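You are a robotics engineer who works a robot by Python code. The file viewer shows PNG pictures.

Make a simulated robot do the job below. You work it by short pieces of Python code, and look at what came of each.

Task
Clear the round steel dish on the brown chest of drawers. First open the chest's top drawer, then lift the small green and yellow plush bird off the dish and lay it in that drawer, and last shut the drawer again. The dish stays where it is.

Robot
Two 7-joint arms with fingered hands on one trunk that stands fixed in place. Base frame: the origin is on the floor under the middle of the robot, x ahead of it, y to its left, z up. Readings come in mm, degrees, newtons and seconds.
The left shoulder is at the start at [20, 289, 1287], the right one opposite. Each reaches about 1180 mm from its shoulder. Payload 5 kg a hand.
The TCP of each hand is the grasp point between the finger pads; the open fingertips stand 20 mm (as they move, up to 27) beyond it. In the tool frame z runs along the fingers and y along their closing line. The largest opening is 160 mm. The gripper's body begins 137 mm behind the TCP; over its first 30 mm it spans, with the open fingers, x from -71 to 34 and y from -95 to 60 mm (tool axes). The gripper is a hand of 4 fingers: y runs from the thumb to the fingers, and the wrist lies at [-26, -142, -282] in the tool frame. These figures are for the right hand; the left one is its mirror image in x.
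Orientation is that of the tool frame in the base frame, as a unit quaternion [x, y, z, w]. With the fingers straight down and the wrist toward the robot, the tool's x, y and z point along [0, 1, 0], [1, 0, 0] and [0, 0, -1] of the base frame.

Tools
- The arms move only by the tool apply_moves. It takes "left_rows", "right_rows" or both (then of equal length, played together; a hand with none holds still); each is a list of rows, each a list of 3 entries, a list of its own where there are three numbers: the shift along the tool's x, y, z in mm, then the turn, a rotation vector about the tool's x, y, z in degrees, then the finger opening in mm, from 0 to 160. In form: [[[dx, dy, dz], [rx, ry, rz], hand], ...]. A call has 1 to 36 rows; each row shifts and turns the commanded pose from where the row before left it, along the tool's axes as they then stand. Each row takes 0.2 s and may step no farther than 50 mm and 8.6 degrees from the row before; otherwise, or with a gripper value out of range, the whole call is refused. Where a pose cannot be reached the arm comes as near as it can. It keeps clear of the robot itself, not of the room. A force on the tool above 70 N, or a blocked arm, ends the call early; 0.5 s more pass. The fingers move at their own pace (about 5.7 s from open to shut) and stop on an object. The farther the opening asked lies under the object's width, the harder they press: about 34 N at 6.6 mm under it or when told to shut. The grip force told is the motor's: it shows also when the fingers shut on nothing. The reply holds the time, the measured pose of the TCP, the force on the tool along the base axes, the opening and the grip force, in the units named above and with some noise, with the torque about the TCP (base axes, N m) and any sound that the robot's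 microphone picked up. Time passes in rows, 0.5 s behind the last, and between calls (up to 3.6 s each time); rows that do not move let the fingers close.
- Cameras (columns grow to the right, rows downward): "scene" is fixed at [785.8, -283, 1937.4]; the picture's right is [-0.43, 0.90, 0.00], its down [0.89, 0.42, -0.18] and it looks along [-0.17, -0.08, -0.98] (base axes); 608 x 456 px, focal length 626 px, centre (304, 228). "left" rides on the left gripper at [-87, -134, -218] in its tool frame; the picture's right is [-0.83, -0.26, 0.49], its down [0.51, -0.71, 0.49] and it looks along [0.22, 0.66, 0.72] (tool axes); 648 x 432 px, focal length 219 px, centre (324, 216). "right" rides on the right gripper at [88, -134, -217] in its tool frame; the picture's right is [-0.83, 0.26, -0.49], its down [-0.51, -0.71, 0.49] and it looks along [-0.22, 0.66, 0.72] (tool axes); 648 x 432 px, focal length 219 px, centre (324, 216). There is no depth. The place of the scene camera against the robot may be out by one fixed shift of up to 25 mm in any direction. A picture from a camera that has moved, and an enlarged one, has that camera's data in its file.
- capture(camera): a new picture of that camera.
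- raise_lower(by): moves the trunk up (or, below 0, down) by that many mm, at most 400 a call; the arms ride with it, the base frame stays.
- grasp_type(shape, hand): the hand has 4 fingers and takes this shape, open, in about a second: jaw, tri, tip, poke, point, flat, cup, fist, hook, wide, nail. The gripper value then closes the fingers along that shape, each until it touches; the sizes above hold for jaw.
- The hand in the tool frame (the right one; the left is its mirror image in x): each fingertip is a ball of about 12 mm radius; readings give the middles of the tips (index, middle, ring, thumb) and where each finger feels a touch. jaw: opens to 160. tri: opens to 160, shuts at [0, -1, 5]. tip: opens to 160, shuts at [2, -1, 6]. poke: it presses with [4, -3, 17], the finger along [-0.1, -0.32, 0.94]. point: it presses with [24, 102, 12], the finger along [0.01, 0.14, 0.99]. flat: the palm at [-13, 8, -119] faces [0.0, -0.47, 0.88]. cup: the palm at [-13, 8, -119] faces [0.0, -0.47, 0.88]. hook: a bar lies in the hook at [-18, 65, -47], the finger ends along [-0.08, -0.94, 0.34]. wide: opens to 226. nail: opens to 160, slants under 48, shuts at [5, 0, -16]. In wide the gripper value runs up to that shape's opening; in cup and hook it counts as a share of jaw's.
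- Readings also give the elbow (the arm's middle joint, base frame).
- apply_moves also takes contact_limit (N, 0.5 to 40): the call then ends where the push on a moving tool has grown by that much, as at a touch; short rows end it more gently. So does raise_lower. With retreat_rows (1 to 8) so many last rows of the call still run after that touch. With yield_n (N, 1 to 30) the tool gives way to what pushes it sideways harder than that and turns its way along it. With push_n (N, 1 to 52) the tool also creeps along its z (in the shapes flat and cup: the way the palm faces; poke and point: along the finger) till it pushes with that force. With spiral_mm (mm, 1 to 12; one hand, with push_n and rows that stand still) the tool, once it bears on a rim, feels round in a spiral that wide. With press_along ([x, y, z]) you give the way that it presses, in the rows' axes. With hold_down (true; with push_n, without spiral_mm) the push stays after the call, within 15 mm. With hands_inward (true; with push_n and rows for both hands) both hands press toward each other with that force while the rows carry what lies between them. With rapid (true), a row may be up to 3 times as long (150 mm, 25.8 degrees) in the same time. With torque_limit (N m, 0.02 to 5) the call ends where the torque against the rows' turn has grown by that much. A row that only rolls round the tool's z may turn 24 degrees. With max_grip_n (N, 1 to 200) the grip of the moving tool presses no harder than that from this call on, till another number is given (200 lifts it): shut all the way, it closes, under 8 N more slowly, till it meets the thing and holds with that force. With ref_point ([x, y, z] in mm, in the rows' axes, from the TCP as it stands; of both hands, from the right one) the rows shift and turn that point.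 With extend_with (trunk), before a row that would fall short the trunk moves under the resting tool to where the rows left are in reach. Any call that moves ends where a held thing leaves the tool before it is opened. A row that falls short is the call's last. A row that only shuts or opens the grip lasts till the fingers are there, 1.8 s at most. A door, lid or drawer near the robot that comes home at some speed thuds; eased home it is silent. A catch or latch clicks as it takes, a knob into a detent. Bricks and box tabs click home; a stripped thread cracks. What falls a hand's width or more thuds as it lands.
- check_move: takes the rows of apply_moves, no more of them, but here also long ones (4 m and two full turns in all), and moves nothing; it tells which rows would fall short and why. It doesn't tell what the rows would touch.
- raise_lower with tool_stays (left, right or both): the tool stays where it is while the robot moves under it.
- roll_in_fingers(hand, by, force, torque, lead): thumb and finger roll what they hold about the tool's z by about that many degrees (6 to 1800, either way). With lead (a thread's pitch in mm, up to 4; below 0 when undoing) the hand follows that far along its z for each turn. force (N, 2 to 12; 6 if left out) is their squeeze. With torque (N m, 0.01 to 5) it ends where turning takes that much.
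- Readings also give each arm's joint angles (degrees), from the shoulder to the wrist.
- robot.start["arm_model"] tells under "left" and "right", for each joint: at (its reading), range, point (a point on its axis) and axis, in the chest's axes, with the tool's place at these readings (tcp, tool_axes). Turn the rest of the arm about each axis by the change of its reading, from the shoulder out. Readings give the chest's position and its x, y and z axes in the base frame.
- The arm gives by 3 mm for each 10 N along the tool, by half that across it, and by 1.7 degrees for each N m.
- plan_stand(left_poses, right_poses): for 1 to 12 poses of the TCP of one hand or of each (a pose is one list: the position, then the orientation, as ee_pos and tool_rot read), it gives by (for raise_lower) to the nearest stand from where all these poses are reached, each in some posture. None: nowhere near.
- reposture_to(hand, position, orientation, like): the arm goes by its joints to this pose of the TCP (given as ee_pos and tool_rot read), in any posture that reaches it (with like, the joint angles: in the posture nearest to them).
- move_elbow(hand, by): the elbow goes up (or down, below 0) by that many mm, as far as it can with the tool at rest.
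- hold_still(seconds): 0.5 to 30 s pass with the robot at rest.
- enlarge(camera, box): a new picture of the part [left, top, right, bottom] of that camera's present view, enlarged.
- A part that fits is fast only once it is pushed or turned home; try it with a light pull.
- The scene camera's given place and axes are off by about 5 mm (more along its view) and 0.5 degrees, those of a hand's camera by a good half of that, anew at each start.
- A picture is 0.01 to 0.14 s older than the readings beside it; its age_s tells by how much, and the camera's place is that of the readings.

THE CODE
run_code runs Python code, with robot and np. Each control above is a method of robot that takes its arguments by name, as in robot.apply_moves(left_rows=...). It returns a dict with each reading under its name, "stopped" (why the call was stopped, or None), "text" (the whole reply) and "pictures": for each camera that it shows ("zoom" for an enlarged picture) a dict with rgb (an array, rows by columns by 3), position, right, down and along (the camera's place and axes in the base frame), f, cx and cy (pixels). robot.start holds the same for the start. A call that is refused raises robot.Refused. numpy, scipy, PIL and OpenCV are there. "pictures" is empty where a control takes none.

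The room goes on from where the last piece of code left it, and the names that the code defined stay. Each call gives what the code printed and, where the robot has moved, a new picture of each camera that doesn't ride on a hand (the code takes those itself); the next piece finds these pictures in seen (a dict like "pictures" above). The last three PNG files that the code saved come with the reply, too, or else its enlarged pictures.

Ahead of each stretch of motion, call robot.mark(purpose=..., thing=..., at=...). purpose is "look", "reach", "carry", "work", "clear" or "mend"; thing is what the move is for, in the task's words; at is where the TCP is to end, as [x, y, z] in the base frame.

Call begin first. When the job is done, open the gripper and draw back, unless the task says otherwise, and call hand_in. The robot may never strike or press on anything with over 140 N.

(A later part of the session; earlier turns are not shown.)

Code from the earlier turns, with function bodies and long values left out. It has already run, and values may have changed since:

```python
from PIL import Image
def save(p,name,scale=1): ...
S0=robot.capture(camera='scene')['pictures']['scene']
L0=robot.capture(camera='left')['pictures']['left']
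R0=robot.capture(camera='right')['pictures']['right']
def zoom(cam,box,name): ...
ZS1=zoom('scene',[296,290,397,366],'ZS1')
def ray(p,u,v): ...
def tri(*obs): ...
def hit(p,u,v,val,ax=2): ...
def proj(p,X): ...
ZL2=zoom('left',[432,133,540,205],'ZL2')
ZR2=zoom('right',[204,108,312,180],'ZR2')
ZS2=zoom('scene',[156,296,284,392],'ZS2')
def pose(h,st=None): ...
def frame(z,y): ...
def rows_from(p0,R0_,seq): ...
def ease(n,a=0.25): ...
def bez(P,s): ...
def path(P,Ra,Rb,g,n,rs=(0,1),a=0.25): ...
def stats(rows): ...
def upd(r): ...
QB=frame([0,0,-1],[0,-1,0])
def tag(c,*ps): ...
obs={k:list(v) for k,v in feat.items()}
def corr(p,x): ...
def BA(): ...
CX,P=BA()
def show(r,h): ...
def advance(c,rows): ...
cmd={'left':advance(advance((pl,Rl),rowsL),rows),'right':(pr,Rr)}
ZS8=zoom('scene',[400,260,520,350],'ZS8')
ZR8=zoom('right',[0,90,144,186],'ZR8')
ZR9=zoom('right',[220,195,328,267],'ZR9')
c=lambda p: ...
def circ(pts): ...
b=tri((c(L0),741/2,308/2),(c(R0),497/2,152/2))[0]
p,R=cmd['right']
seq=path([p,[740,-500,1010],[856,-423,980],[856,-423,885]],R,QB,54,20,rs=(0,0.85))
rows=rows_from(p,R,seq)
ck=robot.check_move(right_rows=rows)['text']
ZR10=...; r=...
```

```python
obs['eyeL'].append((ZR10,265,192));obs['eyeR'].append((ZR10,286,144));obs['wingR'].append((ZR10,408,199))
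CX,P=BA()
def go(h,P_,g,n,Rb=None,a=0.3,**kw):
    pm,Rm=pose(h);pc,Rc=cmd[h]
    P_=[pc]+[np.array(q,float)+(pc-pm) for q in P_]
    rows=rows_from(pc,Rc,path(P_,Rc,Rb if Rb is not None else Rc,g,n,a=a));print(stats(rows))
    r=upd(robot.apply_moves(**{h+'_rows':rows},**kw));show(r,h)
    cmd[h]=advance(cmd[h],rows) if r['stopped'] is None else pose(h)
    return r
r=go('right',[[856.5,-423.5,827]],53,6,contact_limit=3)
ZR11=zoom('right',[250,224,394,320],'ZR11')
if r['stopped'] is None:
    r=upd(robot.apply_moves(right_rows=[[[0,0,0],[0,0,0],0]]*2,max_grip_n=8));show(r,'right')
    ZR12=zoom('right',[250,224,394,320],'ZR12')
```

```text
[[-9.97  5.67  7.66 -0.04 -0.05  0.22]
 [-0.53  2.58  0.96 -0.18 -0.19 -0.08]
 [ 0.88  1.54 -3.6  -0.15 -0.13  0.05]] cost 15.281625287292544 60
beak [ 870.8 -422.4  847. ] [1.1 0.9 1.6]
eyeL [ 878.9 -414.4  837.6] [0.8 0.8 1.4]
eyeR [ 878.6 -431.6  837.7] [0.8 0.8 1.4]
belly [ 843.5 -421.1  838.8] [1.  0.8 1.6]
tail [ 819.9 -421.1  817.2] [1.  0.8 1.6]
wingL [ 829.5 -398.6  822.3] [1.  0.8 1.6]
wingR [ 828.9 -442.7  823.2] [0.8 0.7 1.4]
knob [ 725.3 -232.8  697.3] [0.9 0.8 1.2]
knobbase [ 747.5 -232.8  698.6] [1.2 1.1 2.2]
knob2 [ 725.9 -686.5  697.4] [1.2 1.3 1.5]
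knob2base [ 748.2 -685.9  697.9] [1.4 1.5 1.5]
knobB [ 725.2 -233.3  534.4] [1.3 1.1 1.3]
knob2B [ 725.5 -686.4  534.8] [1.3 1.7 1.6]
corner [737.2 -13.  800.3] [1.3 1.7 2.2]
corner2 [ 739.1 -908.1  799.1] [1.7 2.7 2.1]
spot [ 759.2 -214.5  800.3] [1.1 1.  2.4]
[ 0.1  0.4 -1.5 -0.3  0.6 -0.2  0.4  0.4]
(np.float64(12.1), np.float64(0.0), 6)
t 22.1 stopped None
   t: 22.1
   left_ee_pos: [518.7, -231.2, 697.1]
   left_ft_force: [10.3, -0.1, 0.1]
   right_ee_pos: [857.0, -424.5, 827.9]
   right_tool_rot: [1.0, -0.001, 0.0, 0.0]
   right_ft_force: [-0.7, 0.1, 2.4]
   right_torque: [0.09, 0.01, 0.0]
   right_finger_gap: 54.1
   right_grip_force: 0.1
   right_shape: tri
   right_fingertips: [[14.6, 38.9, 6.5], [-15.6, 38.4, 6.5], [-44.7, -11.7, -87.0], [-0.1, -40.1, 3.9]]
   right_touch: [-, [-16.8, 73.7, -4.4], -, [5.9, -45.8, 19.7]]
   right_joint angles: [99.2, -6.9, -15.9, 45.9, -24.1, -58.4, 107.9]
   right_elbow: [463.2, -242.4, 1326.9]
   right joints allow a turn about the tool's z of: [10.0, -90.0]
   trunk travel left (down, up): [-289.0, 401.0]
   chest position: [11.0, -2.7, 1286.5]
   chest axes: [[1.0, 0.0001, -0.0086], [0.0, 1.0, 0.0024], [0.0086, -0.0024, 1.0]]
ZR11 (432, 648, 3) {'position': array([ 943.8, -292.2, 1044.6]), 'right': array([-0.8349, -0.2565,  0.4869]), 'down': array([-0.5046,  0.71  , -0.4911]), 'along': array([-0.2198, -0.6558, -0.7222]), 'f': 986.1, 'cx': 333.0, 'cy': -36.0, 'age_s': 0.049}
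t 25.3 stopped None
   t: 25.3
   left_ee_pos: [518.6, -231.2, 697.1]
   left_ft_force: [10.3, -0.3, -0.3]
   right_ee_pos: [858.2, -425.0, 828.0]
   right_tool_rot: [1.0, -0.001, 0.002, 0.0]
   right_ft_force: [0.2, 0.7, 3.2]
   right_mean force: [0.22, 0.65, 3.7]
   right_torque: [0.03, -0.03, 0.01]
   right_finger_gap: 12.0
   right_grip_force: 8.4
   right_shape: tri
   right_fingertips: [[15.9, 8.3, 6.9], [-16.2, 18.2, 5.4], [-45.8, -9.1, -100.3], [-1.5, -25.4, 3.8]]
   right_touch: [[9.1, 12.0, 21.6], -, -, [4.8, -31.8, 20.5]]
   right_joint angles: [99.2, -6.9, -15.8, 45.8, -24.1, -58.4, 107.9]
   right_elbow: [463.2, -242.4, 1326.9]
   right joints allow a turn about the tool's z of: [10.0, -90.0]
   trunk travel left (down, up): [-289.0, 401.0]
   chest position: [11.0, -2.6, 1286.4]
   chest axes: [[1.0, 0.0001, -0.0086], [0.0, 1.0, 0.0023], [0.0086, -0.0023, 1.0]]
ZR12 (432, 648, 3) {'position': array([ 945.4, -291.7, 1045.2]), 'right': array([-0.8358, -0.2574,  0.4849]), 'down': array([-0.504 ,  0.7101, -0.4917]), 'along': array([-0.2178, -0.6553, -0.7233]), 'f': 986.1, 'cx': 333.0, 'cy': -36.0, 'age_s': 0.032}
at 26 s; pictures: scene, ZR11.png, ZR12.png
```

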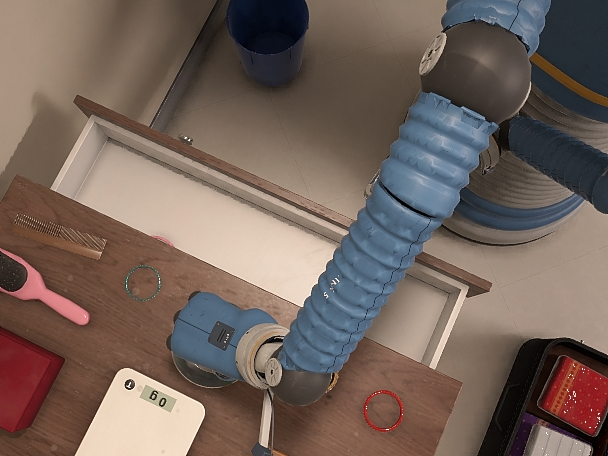

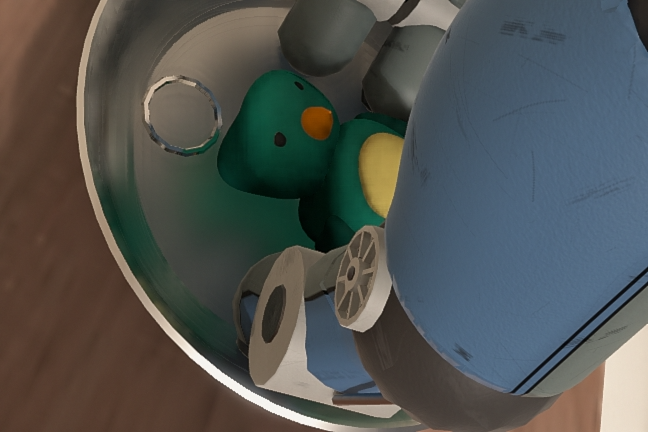

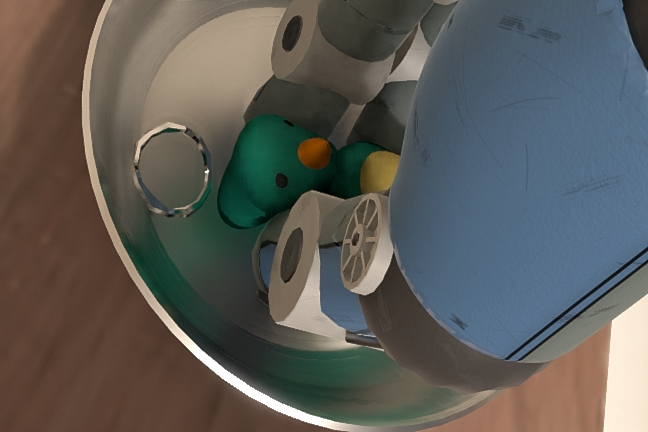

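```python
robot.mark(purpose='carry',thing='small green and yellow plush bird',at=[665,-410,678])
r=go('right',[[858,-425,865],[850,-425,890]],0,6,a=0.45)
R4=robot.capture(camera='right')['pictures']['right'];save(R4,'R4.png',2)
ZR13=zoom('right',[250,224,394,320],'ZR13')
```

```text
(np.float64(15.2), np.float64(0.0), 6)
t 28.7 stopped None
   t: 28.7
   left_ee_pos: [517.8, -230.7, 696.0]
   left_ft_force: [10.6, -0.7, 0.4]
   right_ee_pos: [846.4, -425.7, 891.6]
   right_tool_rot: [1.0, -0.001, 0.001, 0.0]
   right_ft_force: [-0.5, 0.4, -0.6]
   right_torque: [-0.02, -0.02, -0.02]
   right_finger_gap: 12.0
   right_grip_force: 7.9
   right_shape: tri
   right_fingertips: [[15.9, 8.3, 6.9], [-15.7, 16.9, 6.3], [-44.9, -6.3, -104.3], [-1.5, -25.4, 3.8]]
   right_joint angles: [107.5, -7.6, -14.2, 54.4, -25.4, -57.8, 107.4]
   right_elbow: [457.3, -236.3, 1389.4]
   right joints allow a turn about the tool's z of: [20.0, -90.0]
   trunk travel left (down, up): [-289.0, 401.0]
   chest position: [10.3, -3.8, 1286.3]
   chest axes: [[1.0, 0.0, -0.0086], [0.0, 1.0, 0.0025], [0.0086, -0.0025, 1.0]]
ZR13 (432, 648, 3) {'position': array([ 934.9, -291.7, 1108.4]), 'right': array([-0.835 , -0.2568,  0.4866]), 'down': array([-0.5046,  0.7099, -0.4913]), 'along': array([-0.2192, -0.6559, -0.7224]), 'f': 986.1, 'cx': 333.0, 'cy': -36.0, 'age_s': 0.051}
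at 30 s; pictures: scene, R4.png, ZR13.png
```

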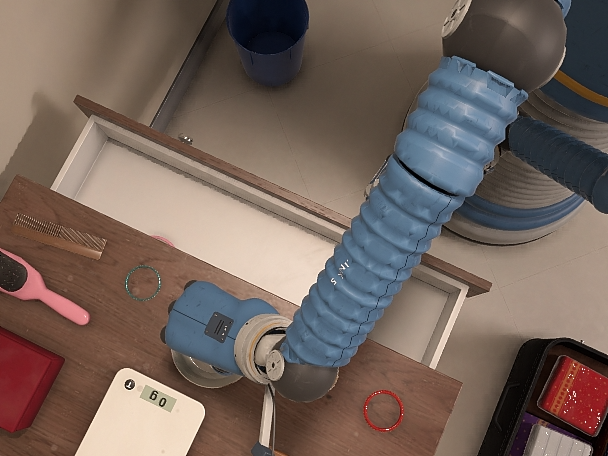

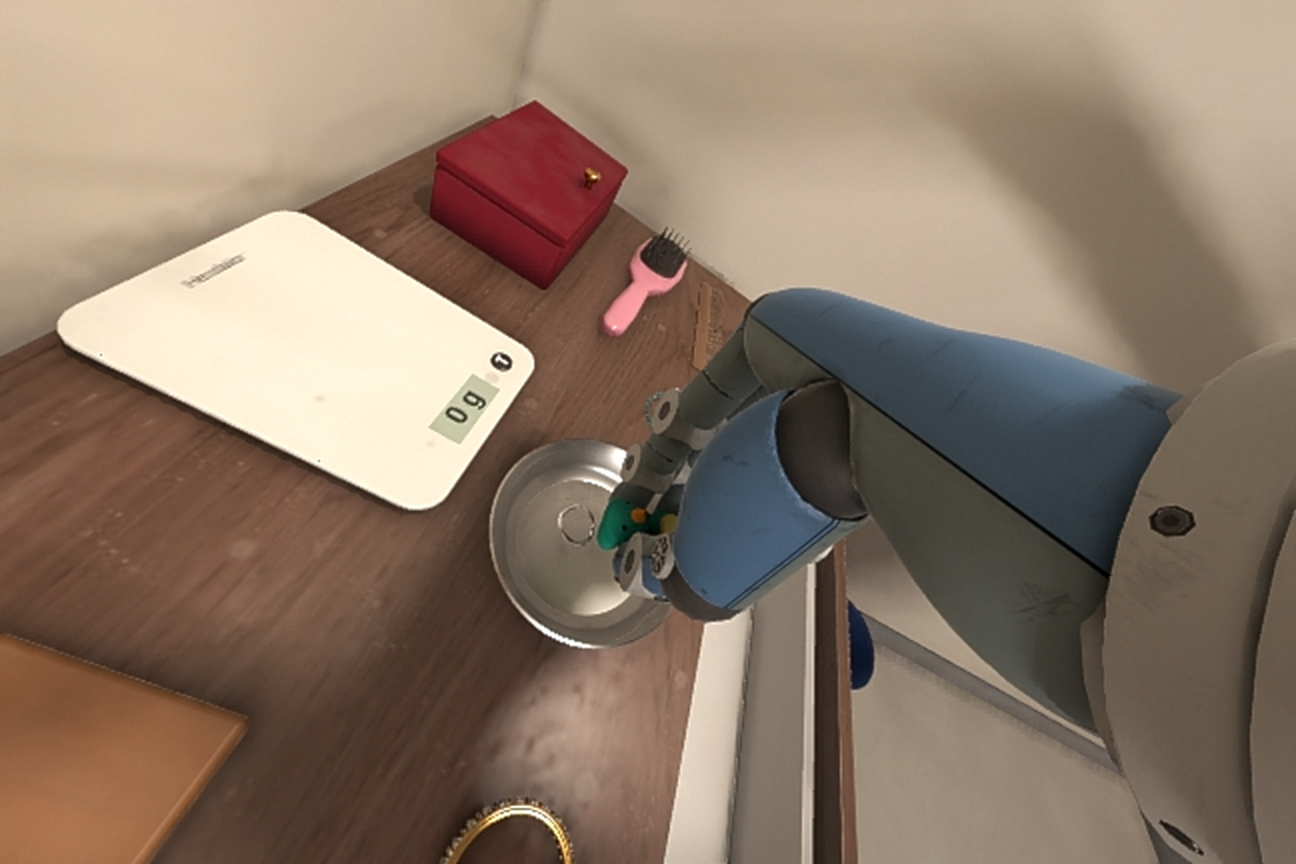

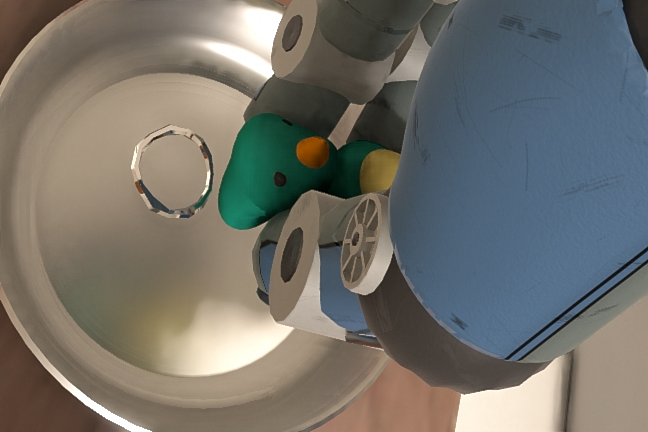

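```python
tag(2,ZR13)
pm,Rm=pose('right')
for dz in (0,10,20): print('ring end',hit(c(ZR13),131,170,pm[2]-dz)-pm)
PP=[[720,-418,915],[650,-412,905],[660,-410,840],[660,-410,700]]
seq=path([pm]+PP,Rm,Rm,0,16,a=0.3)
print(np.array([s[0] for s in seq]).round())
ck=robot.check_move(right_rows=rows_from(pm,Rm,seq)+[[[0,0,30],[0,0,0],0]])['text'];print(ck)
if ck.startswith('every row'):
    r=go('right',PP,0,16)
    R5=robot.capture(camera='right')['pictures']['right'];save(R5,'R5.png',2);tag(2,R5)
    ZR14=zoom('right',[250,224,394,320],'ZR14')
```

```text
ring end [51.7 30.3  0. ]
ring end [ 50.1  25.5 -10. ]
ring end [ 48.4  20.6 -20. ]
[[ 842. -425.  892.]
 [ 829. -425.  895.]
 [ 809. -423.  898.]
 [ 783. -422.  900.]
 [ 755. -420.  902.]
 [ 727. -418.  899.]
 [ 700. -415.  891.]
 [ 679. -413.  873.]
 [ 667. -412.  848.]
 [ 662. -411.  820.]
 [ 660. -410.  792.]
 [ 660. -410.  764.]
 [ 660. -410.  738.]
 [ 660. -410.  718.]
 [ 660. -410.  705.]
 [ 660. -410.  700.]]
every row is in reach
right fingertips at the last pose, as now bent (base frame): [[675.0, -418.0, 663.0], [643.0, -426.0, 664.0], [614.0, -402.0, 774.0], [658.0, -383.0, 666.0]]
(np.float64(28.2), np.float64(0.0), 16)
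t 33.3 stopped None
   t: 33.3
   left_ee_pos: [517.7, -230.7, 696.0]
   left_ft_force: [9.6, 0.8, -0.3]
   right_ee_pos: [659.7, -408.9, 700.9]
   right_tool_rot: [1.0, -0.001, 0.0, 0.0]
   right_ft_force: [-0.4, -0.6, -0.2]
   right_torque: [0.02, 0.01, -0.01]
   right_finger_gap: 12.0
   right_grip_force: 8.0
   right_shape: tri
   right_fingertips: [[15.9, 8.3, 6.9], [-15.7, 16.9, 6.3], [-44.9, -6.3, -104.3], [-1.5, -25.4, 3.8]]
   right_joint angles: [103.2, -16.3, -15.9, 86.3, -36.7, -29.6, 135.4]
   right_elbow: [448.2, -172.4, 1350.9]
   right joints allow a turn about the tool's z of: [90.0, -20.0]
   trunk travel left (down, up): [-289.0, 401.0]
   chest position: [11.1, -3.2, 1285.2]
   chest axes: [[1.0, 0.0, -0.008], [0.0, 1.0, 0.0023], [0.008, -0.0023, 1.0]]
ZR14 (432, 648, 3) {'position': array([ 747.2, -274.3,  917.6]), 'right': array([-0.8348, -0.2568,  0.487 ]), 'down': array([-0.5048,  0.7102, -0.4908]), 'along': array([-0.2198, -0.6555, -0.7225]), 'f': 986.1, 'cx': 333.0, 'cy': -36.0, 'age_s': 0.05}
at 34 s; pictures: scene, R5.png, ZR14.png
```

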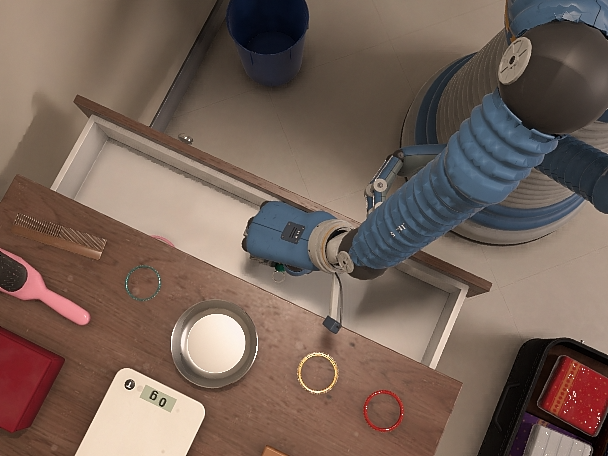

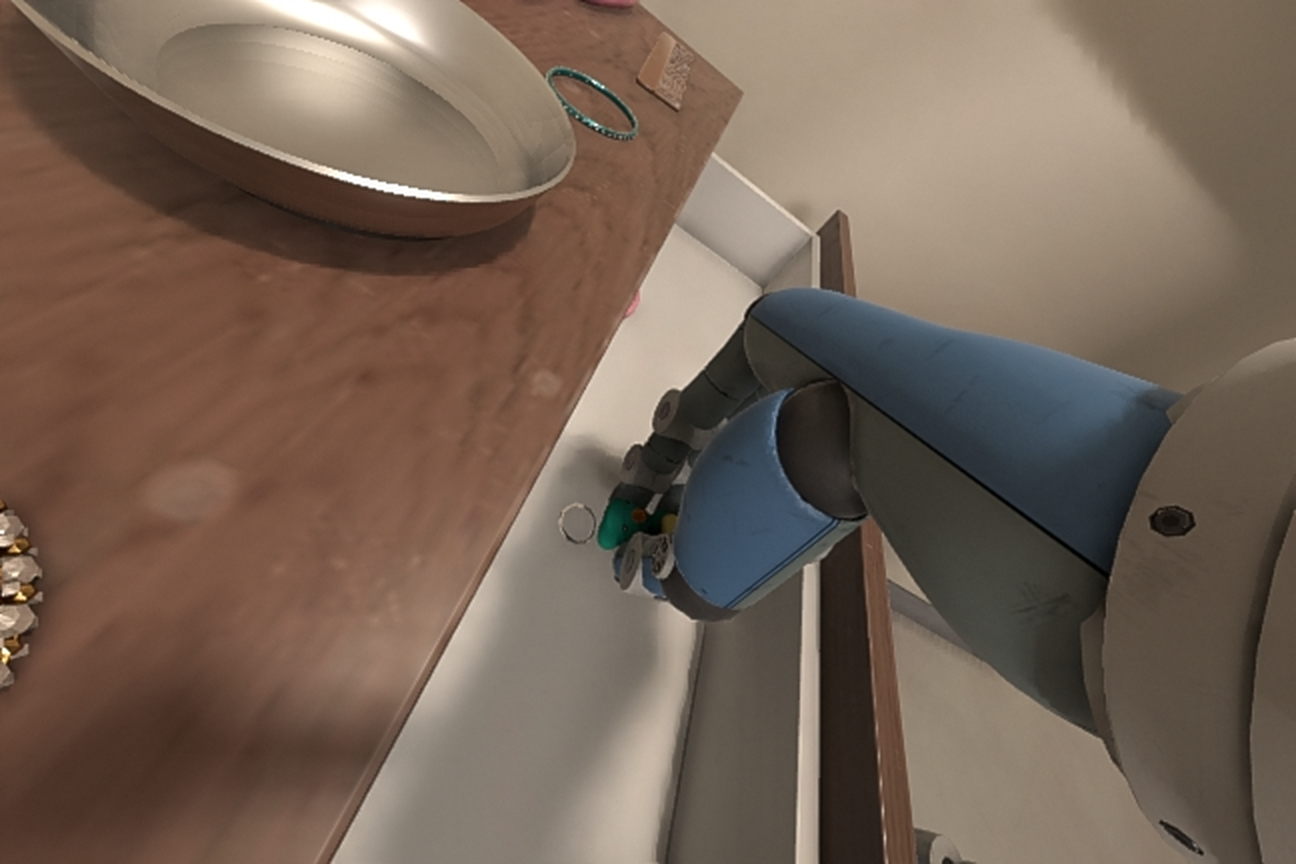

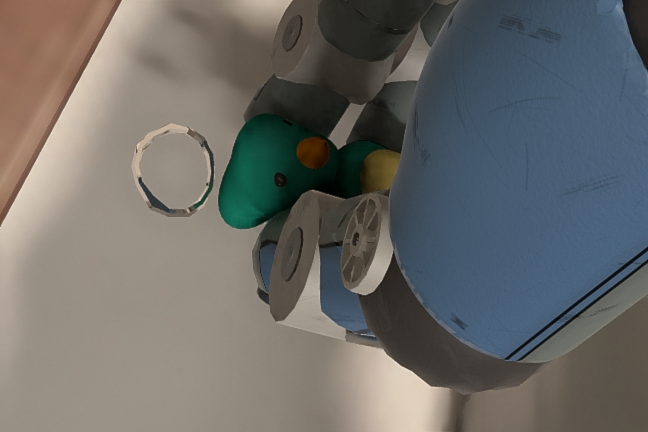

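```python
print('floor edge',[hit(c(R5),u/2,v/2,577,0) for u,v in ((700,635),(665,860))])
r=go('right',[[660,-409,671]],0,8,a=0.45,contact_limit=2)
ZR15=zoom('right',[250,224,394,320],'ZR15')
```

```text
floor edge [array([ 577. , -379.7,  645.1]), array([ 577. , -263.6,  649.9])]
(np.float64(5.5), np.float64(0.0), 8)
t 36.2 stopped stopped in row 8 (right hand): the force on the tool changed by as much as was asked; the commanded pose now lies on the row's line, as far along as the tool got
   t: 36.2
   left_ee_pos: [517.9, -230.7, 695.9]
   left_ft_force: [2.1, 0.3, -0.3]
   right_ee_pos: [659.0, -408.7, 674.5]
   right_tool_rot: [1.0, -0.001, 0.001, 0.0]
   right_ft_force: [0.1, 0.2, 0.5]
   right_torque: [-0.04, 0.02, 0.01]
   right_finger_gap: 12.0
   right_grip_force: 8.2
   right_shape: tri
   right_fingertips: [[15.9, 8.3, 6.9], [-15.7, 16.9, 6.3], [-44.9, -6.3, -104.3], [-1.5, -25.4, 3.8]]
   right_touch: [[10.0, 12.4, 20.5], -, -, -]
   right_joint angles: [99.6, -16.5, -17.2, 83.7, -36.2, -29.1, 136.1]
   right_elbow: [449.0, -172.1, 1327.0]
   right joints allow a turn about the tool's z of: [90.0, -20.0]
   trunk travel left (down, up): [-289.0, 401.0]
   chest position: [8.8, -3.1, 1285.5]
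   chest axes: [[1.0, -0.0002, -0.0072], [0.0002, 1.0, 0.0022], [0.0072, -0.0022, 1.0]]
   stopped in row 8 (right hand): the force on the tool changed by as much as was asked; the commanded pose now lies on the row's line, as far along as the tool got
ZR15 (432, 648, 3) {'position': array([ 744.6, -274.4,  890.3]), 'right': array([-0.835 , -0.2567,  0.4867]), 'down': array([-0.5048,  0.7092, -0.4922]), 'along': array([-0.2189, -0.6566, -0.7217]), 'f': 986.1, 'cx': 333.0, 'cy': -36.0, 'age_s': 0.049}
at 37 s; pictures: scene, ZR15.png
```

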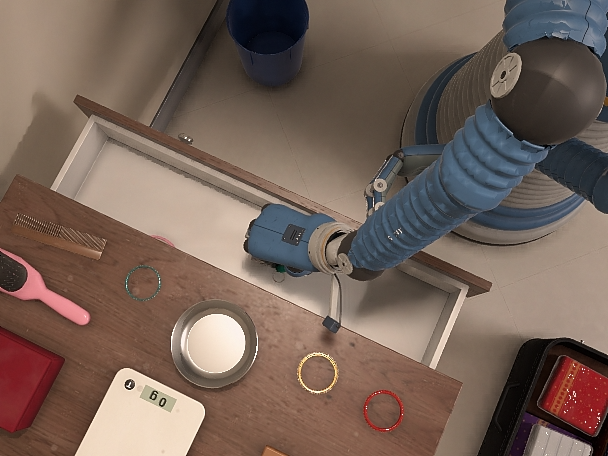

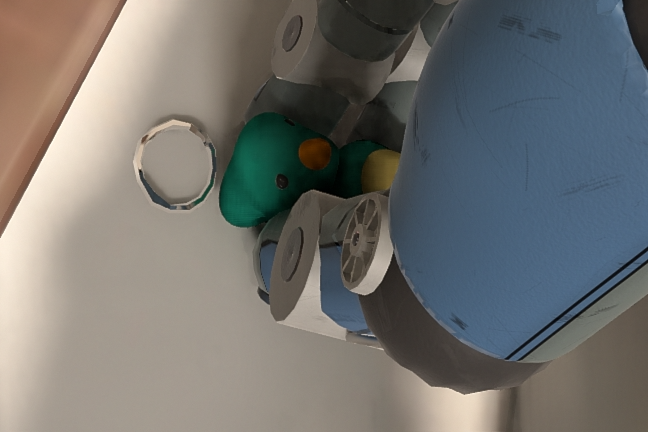

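```python
robot.mark(purpose='clear',thing='small green and yellow plush bird',at=[620,-480,930])
rows=[[[0,0,-1.0],[0,0,0],66]]*2+[[[0,0,0],[0,0,0],68]]
r=upd(robot.apply_moves(right_rows=rows));show(r,'right');cmd['right']=advance(cmd['right'],rows)
ZR16=zoom('right',[250,224,394,320],'ZR16')
```

```text
t 40.1 stopped None
   t: 40.1
   left_ee_pos: [517.8, -230.9, 696.0]
   left_ft_force: [1.2, 0.5, 0.5]
   right_ee_pos: [659.5, -407.9, 674.0]
   right_tool_rot: [1.0, -0.001, 0.001, 0.0]
   right_ft_force: [-0.3, -0.2, 1.0]
   right_torque: [-0.01, 0.04, -0.01]
   right_finger_gap: 68.9
   right_grip_force: 0.2
   right_shape: tri
   right_fingertips: [[14.3, 45.5, 6.7], [-15.2, 45.2, 6.0], [-44.5, -10.6, -86.9], [-0.7, -47.9, 5.5]]
   right_joint angles: [99.7, -16.5, -17.1, 83.6, -36.1, -29.2, 135.9]
   right_elbow: [451.9, -172.6, 1325.6]
   right joints allow a turn about the tool's z of: [90.0, -20.0]
   trunk travel left (down, up): [-289.0, 401.0]
   chest position: [9.0, -3.1, 1285.5]
   chest axes: [[1.0, 0.0, -0.0072], [0.0, 1.0, 0.0022], [0.0072, -0.0022, 1.0]]
ZR16 (432, 648, 3) {'position': array([ 746.7, -274.6,  890.3]), 'right': array([-0.8352, -0.2565,  0.4864]), 'down': array([-0.5045,  0.7096, -0.4919]), 'along': array([-0.219 , -0.6562, -0.722 ]), 'f': 986.1, 'cx': 333.0, 'cy': -36.0, 'age_s': 0.047}
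at 40 s; pictures: scene, ZR16.png
```

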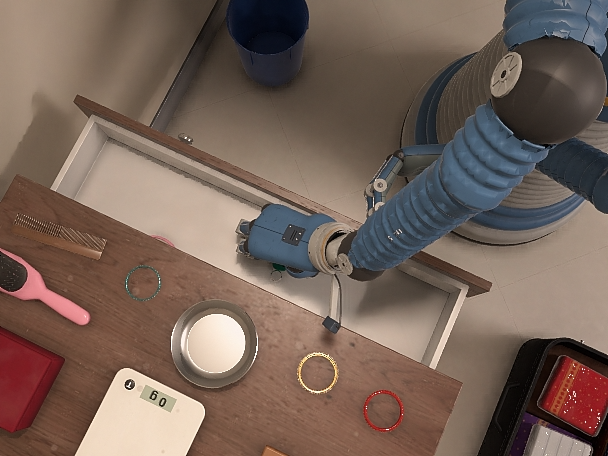

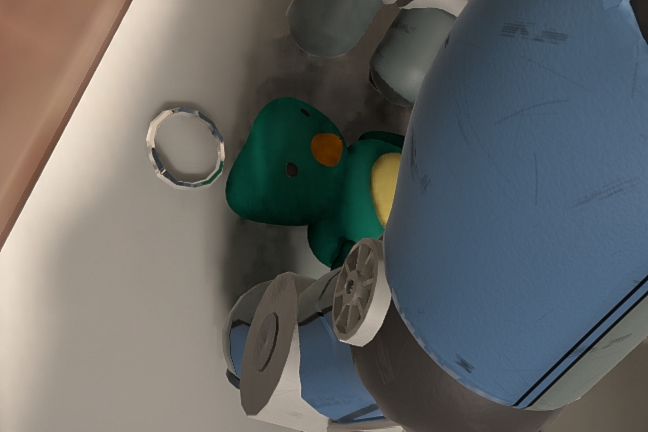

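```python
pm,Rm=pose('right')
PP=[[660,-408,800],[668,-408,900],[620,-480,930]]
seq=path([pm]+PP,Rm,Rm,0,12,a=0.3)
print(np.array([s[0] for s in seq]).round())
ck=robot.check_move(right_rows=rows_from(pm,Rm,seq))['text'];print(ck)
if ck.startswith('every row'):
    r=go('right',PP,130,12)
    R6=robot.capture(camera='right')['pictures']['right'];save(R6,'R6.png',2);tag(2,R6)
    L6=robot.capture(camera='left')['pictures']['left'];save(L6,'L6.png',2);tag(1,L6)
    ZL8=zoom('left',[280,236,388,308],'ZL8')
    print(robot.check_move(left_rows=[[[0,0,100],[0,0,0],0],[[0,0,115],[0,0,0],0]])['text'])
```

```text
[[ 660. -408.  681.]
 [ 660. -408.  699.]
 [ 660. -408.  726.]
 [ 660. -409.  757.]
 [ 660. -410.  788.]
 [ 659. -414.  818.]
 [ 657. -419.  848.]
 [ 652. -429.  877.]
 [ 643. -443.  902.]
 [ 632. -461.  919.]
 [ 623. -475.  928.]
 [ 620. -480.  930.]]
every row is in reach
right fingertips at the last pose, as now bent (base frame): [[635.0, -526.0, 925.0], [605.0, -526.0, 925.0], [575.0, -469.0, 1018.0], [620.0, -432.0, 926.0]]
(np.float64(30.7), np.float64(0.0), 12)
t 42.9 stopped None
   t: 42.9
   left_ee_pos: [517.8, -230.9, 696.0]
   left_ft_force: [1.6, -1.0, -0.2]
   right_ee_pos: [620.5, -481.8, 928.9]
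   right_tool_rot: [1.0, -0.001, 0.001, -0.001]
   right_ft_force: [-0.3, 0.8, 0.4]
   right_torque: [-0.01, -0.02, 0.03]
   right_finger_gap: 130.4
   right_grip_force: 0.1
   right_shape: tri
   right_fingertips: [[15.0, 76.8, 5.8], [-15.0, 76.7, 6.5], [-44.5, -10.6, -86.9], [0.4, -78.7, 5.1]]
   right_joint angles: [131.1, -11.2, -15.7, 106.4, -37.6, -30.3, 121.6]
   right_elbow: [373.6, -208.1, 1551.2]
   right joints allow a turn about the tool's z of: [130.0, -320.0]
   trunk travel left (down, up): [-289.0, 401.0]
   chest position: [8.9, -2.4, 1286.8]
   chest axes: [[1.0, 0.0001, -0.0068], [0.0, 1.0, 0.0027], [0.0068, -0.0027, 1.0]]
ZL8 (432, 648, 3) {'position': array([298.8, -99.7, 610.6]), 'right': array([ 0.4786,  0.2597, -0.8388]), 'down': array([0.4902, 0.7136, 0.5006]), 'along': array([ 0.7284, -0.6507,  0.2142]), 'f': 1314.7, 'cx': 264.0, 'cy': -120.0, 'age_s': 0.025}
every row is in reach
left fingertips at the last pose, as now bent (base frame): [[740.0, -255.0, 685.0], [740.0, -250.0, 716.0], [733.0, -247.0, 744.0], [736.0, -204.0, 695.0]]
at 43 s; pictures: scene, R6.png, L6.png, ZL8.png
```

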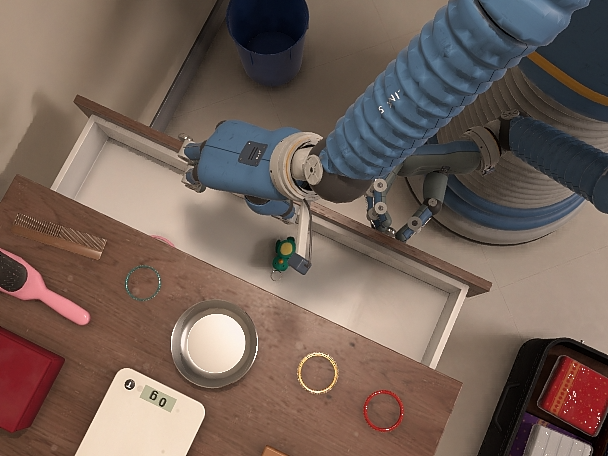

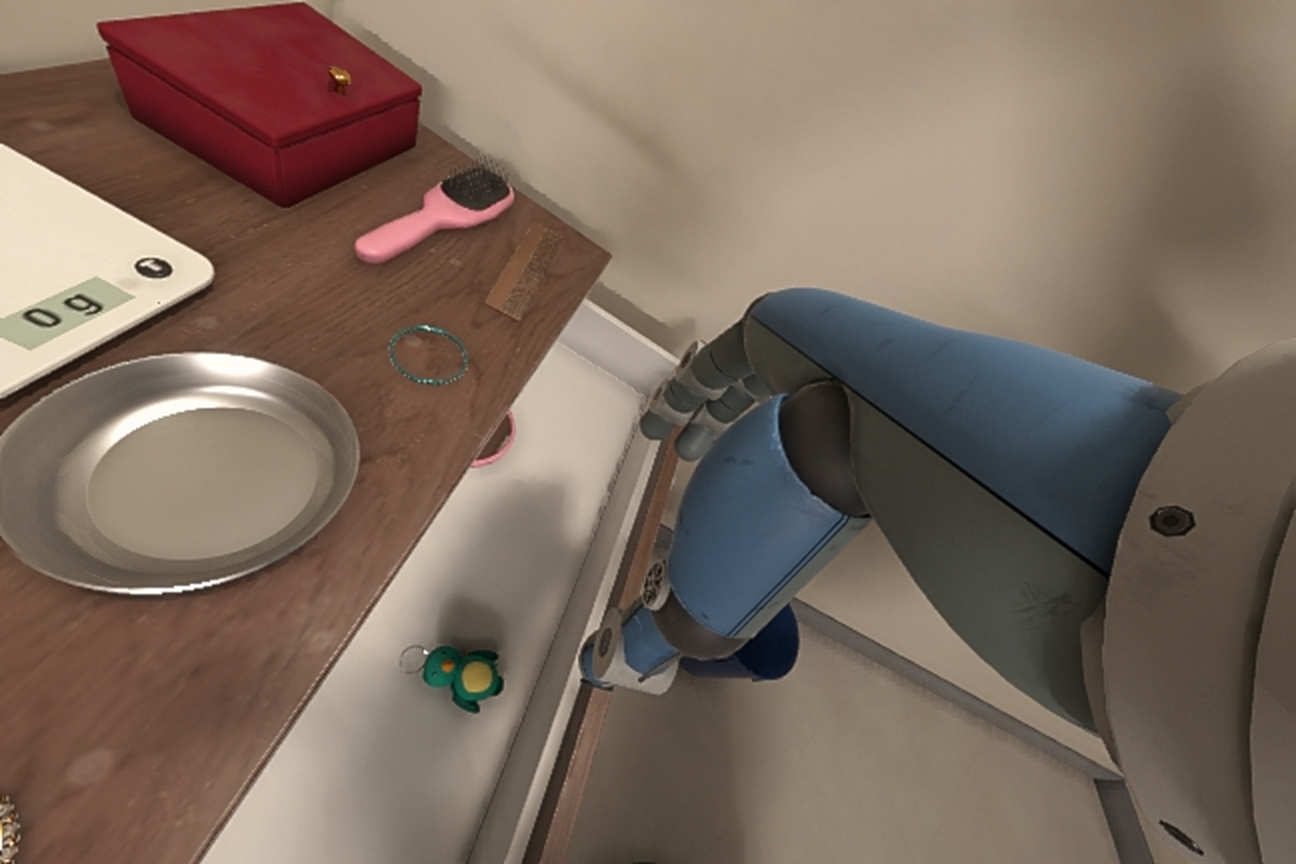

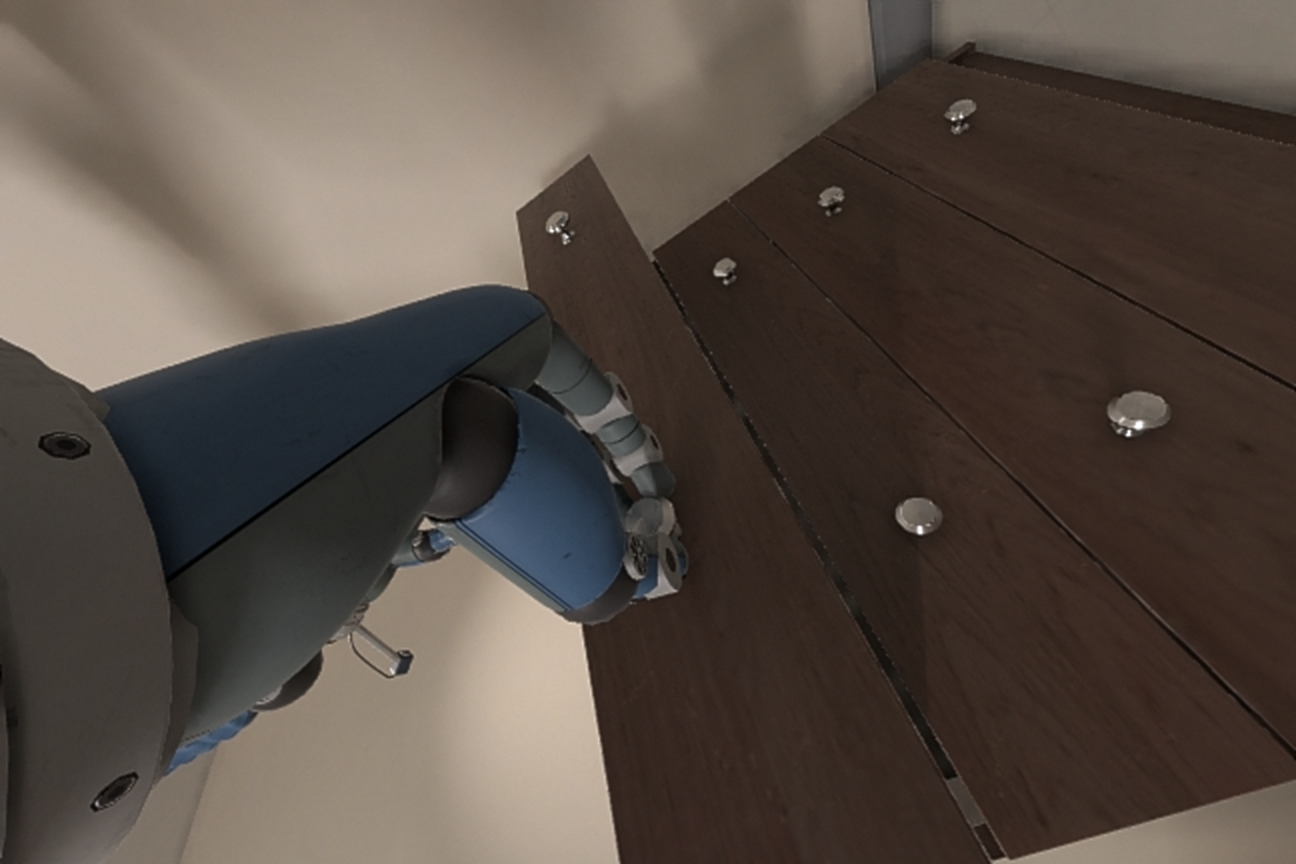

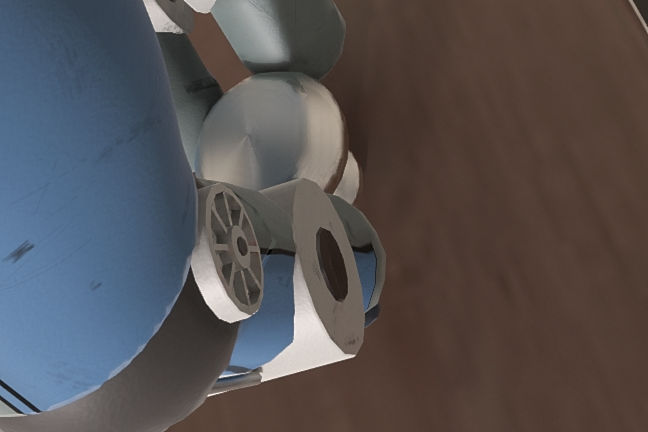

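```python
robot.mark(purpose='work',thing="the chest's top drawer",at=[722,-231,697])
p,R=cmd['left']
rows=rows_from(p,R,path([p,p+[194,0,0]],R,R,0,15,a=0.35));print(stats(rows))
r=upd(robot.apply_moves(left_rows=rows,yield_n=10));show(r,'left');cmd['left']=advance(cmd['left'],rows)
if r['stopped'] is None and abs(r['left_ft_force'][0])<20:
    d=721.7-r['left_ee_pos'][0]+7
    p,R=cmd['left']
    rows=rows_from(p,R,path([p,p+[d,0,0]],R,R,0,9,a=0.4));print(stats(rows))
    r=upd(robot.apply_moves(left_rows=rows,contact_limit=10));show(r,'left')
L7=robot.capture(camera='left')['pictures']['left'];save(L7,'L7.png',2);tag(1,L7)
ZS10=zoom('scene',[100,190,201,266],'ZS10')
ZL9=zoom('left',[235,65,343,137],'ZL9')
```

```text
(np.float64(17.3), np.float64(0.0), 15)
t 46.4 stopped None
   t: 46.4
   left_ee_pos: [707.2, -232.1, 696.2]
   left_tool_rot: [0.709, 0.003, 0.705, 0.0]
   left_ft_force: [-11.8, 1.7, 3.3]
   left_torque: [-0.07, -0.05, 0.0]
   left_finger_gap: 24.4
   left_grip_force: 27.6
   left_shape: jaw
   left_fingertips: [[-10.8, 25.3, 6.5], [19.1, 21.0, 6.6], [48.1, 18.3, 0.1], [-0.8, -26.0, 4.3]]
   left_touch: [[-5.6, 16.6, 5.9], [13.9, 13.2, 6.2], -, [1.2, -14.6, 3.5]]
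   left_joint angles: [63.5, -17.4, 29.0, 58.5, -31.1, 70.9, -117.5]
   left_elbow: [386.0, 140.5, 1072.1]
   right_ee_pos: [620.3, -481.1, 929.5]
   right_ft_force: [0.3, 0.1, -0.4]
   left joints allow a turn about the tool's z of: [40.0, -20.0]
   trunk travel left (down, up): [-289.0, 401.0]
   chest position: [8.5, -2.2, 1286.8]
   chest axes: [[1.0, 0.0, -0.0065], [0.0, 1.0, 0.0025], [0.0065, -0.0025, 1.0]]
(np.float64(3.4), np.float64(0.0), 9)
t 48.4 stopped None
   t: 48.4
   left_ee_pos: [723.0, -231.4, 695.2]
   left_tool_rot: [0.709, 0.002, 0.705, 0.001]
   left_ft_force: [-18.0, 2.8, 6.6]
   left_torque: [-0.1, -0.1, -0.01]
   left_finger_gap: 24.8
   left_grip_force: 28.1
   left_shape: jaw
   left_fingertips: [[-10.8, 25.3, 6.5], [20.4, 19.8, 6.5], [48.1, 18.3, 0.1], [-0.7, -26.2, 3.4]]
   left_touch: [[-6.2, 17.4, 5.8], [14.8, 14.0, 6.0], -, [1.1, -15.2, 3.6]]
   left_joint angles: [61.0, -14.2, 36.1, 55.6, -38.0, 66.3, -119.6]
   left_elbow: [378.6, 159.0, 1056.1]
   right_ee_pos: [619.9, -481.1, 929.5]
   right_ft_force: [-0.3, -0.4, -0.7]
   left joints allow a turn about the tool's z of: [40.0, -20.0]
   trunk travel left (down, up): [-289.0, 401.0]
   chest position: [7.5, -2.7, 1284.8]
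   chest axes: [[1.0, -0.0001, -0.0058], [0.0001, 1.0, 0.0022], [0.0058, -0.0022, 1.0]]
   heard: click
ZS10 (456, 608, 3) {'position': array([ 785.8, -283. , 1937.4]), 'right': array([-0.4275,  0.904 ,  0.    ]), 'down': array([ 0.8888,  0.4202, -0.1829]), 'along': array([-0.1653, -0.0782, -0.9831]), 'f': 3758.5, 'cx': 1225.0, 'cy': 228.0, 'age_s': 0.12}
ZL9 (432, 648, 3) {'position': array([ 503.3, -100.4,  609.5]), 'right': array([ 0.4817,  0.2549, -0.8385]), 'down': array([0.4924, 0.7128, 0.4995]), 'along': array([ 0.7249, -0.6534,  0.2177]), 'f': 1314.7, 'cx': 534.0, 'cy': 906.0, 'age_s': 0.044}
at 48 s; pictures: scene, L7.png, ZS10.png, ZL9.png
```

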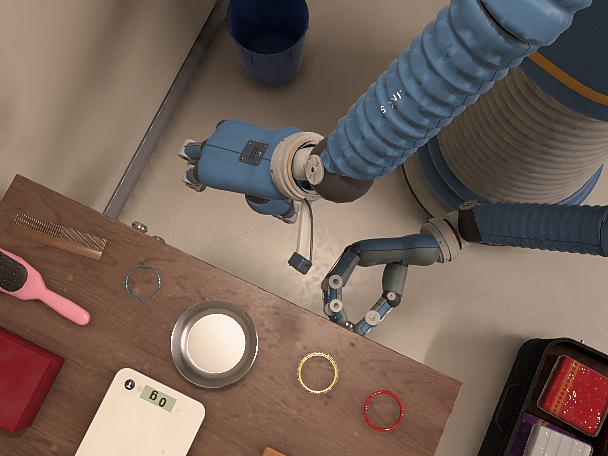

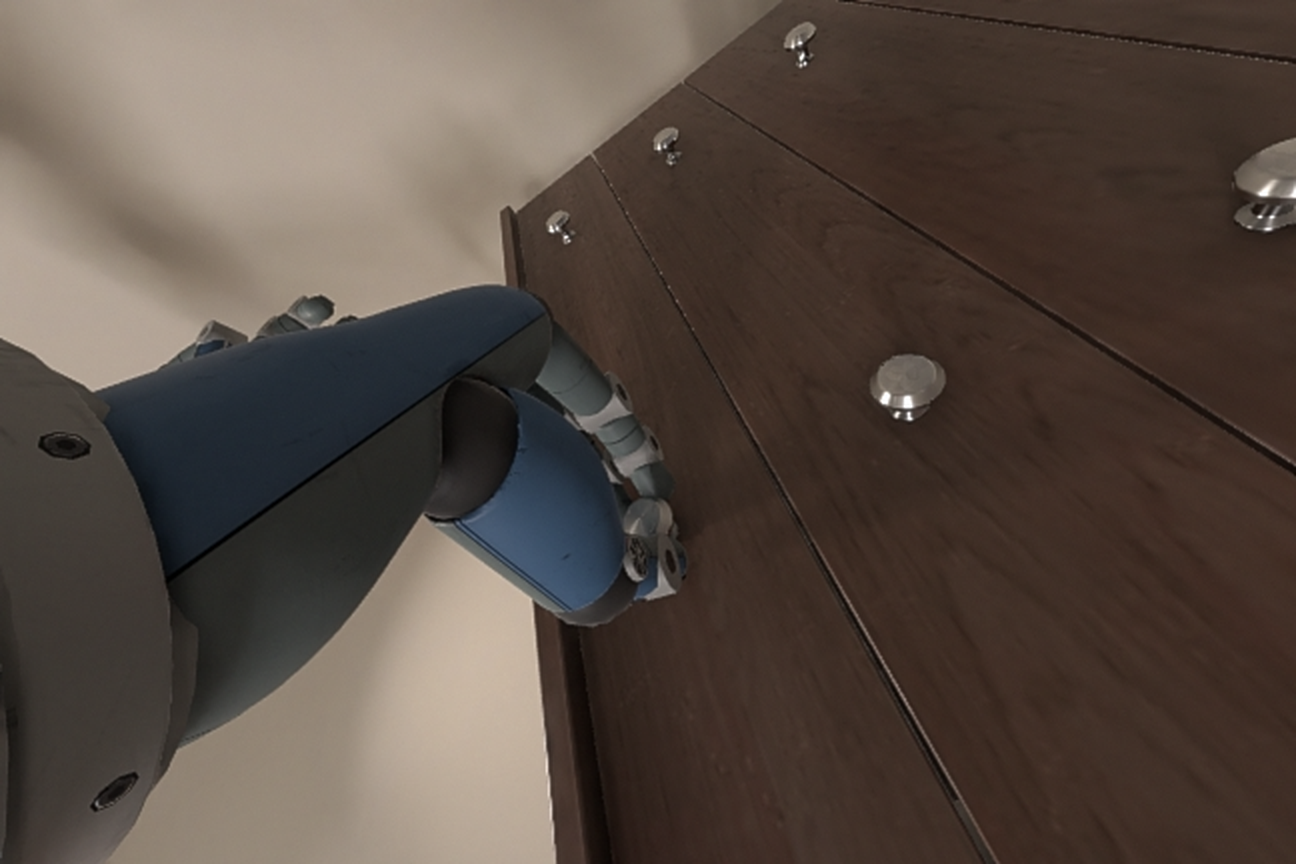

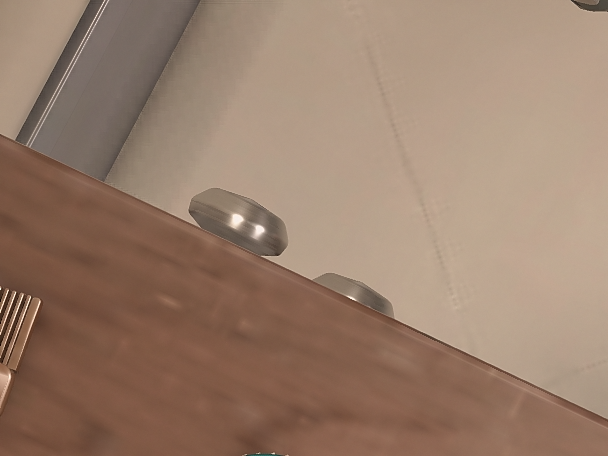

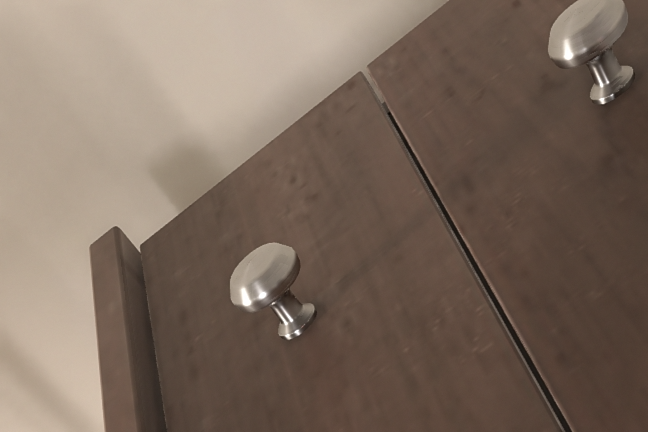

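```python
cmd['left']=advance(cmd['left'],rows)
robot.mark(purpose='clear',thing="knob of the chest's top drawer",at=[600,-215,730])
rows=[[[0,0,-3.5],[0,0,0],62],[[0,0,0],[0,0,0],66]]
r=upd(robot.apply_moves(left_rows=rows));show(r,'left');cmd['left']=advance(cmd['left'],rows)
if r['left_finger_gap']>48:
    r=go('left',[[660,-231,696],[600,-215,730]],120,8,a=0.4)
ZS11=zoom('scene',[296,290,397,366],'ZS11')
ZS12=zoom('scene',[156,296,284,392],'ZS12')
S9=robot.capture(camera='scene')['pictures']['scene']
Image.fromarray(np.hstack([ZS1['rgb'],ZS11['rgb']])).save('cmpknob.png')
Image.fromarray(np.hstack([ZS2['rgb'],ZS12['rgb']])).save('cmpdish.png')
Image.fromarray(np.hstack([S0['rgb'],S9['rgb']])).save('cmpall.png')
```

```text
t 50.2 stopped None
   t: 50.2
   left_ee_pos: [728.5, -229.4, 696.3]
   left_tool_rot: [0.709, 0.003, 0.705, -0.001]
   left_ft_force: [-0.3, 0.3, 0.1]
   left_torque: [-0.02, 0.0, -0.03]
   left_finger_gap: 68.3
   left_grip_force: 0.1
   left_shape: jaw
   left_fingertips: [[-11.0, 45.9, 5.9], [19.8, 44.8, 6.0], [48.1, 45.0, -0.3], [0.5, -47.5, 4.1]]
   left_touch: [[-17.4, 47.6, 21.1], -, -, -]
   left_joint angles: [61.1, -14.2, 36.0, 55.2, -37.8, 65.9, -119.6]
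   left_elbow: [380.8, 161.3, 1054.5]
   right_ee_pos: [620.5, -481.2, 929.4]
   right_ft_force: [0.3, -0.4, 0.0]
   left joints allow a turn about the tool's z of: [40.0, -20.0]
   trunk travel left (down, up): [-289.0, 401.0]
   chest position: [10.4, -3.5, 1286.3]
   chest axes: [[1.0, 0.0, -0.0076], [0.0, 1.0, 0.0026], [0.0076, -0.0026, 1.0]]
(np.float64(23.9), np.float64(0.0), 8)
t 52.4 stopped None
   t: 52.4
   left_ee_pos: [601.0, -217.2, 728.9]
   left_tool_rot: [0.709, 0.004, 0.705, -0.001]
   left_ft_force: [0.1, 0.5, 0.5]
   left_torque: [0.01, 0.01, 0.01]
   left_finger_gap: 119.0
   left_grip_force: 0.1
   left_shape: jaw
   left_fingertips: [[-10.7, 72.1, 6.0], [19.3, 72.2, 6.6], [48.0, 73.7, 0.3], [0.1, -74.2, 5.3]]
   left_joint angles: [64.3, -11.1, 36.9, 80.0, -35.0, 82.5, -132.0]
   left_elbow: [397.7, 182.4, 1071.8]
   right_ee_pos: [620.5, -481.2, 929.3]
   right_ft_force: [0.1, -1.0, -0.2]
   left joints allow a turn about the tool's z of: [40.0, -50.0]
   trunk travel left (down, up): [-289.0, 401.0]
   chest position: [9.6, -2.7, 1286.0]
   chest axes: [[1.0, 0.0, -0.0071], [0.0, 1.0, 0.0025], [0.0071, -0.0025, 1.0]]
ZS11 (456, 608, 3) {'position': array([ 785.8, -283. , 1937.4]), 'right': array([-0.4275,  0.904 ,  0.    ]), 'down': array([ 0.8888,  0.4202, -0.1829]), 'along': array([-0.1653, -0.0782, -0.9831]), 'f': 3758.5, 'cx': 49.0, 'cy': -372.0, 'age_s': 0.126}
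ZS12 (456, 608, 3) {'position': array([ 785.8, -283. , 1937.4]), 'right': array([-0.4275,  0.904 ,  0.    ]), 'down': array([ 0.8888,  0.4202, -0.1829]), 'along': array([-0.1653, -0.0782, -0.9831]), 'f': 2975.5, 'cx': 703.0, 'cy': -323.0, 'age_s': 0.126}
at 52 s; pictures: scene, cmpknob.png, cmpdish.png, cmpall.png
```

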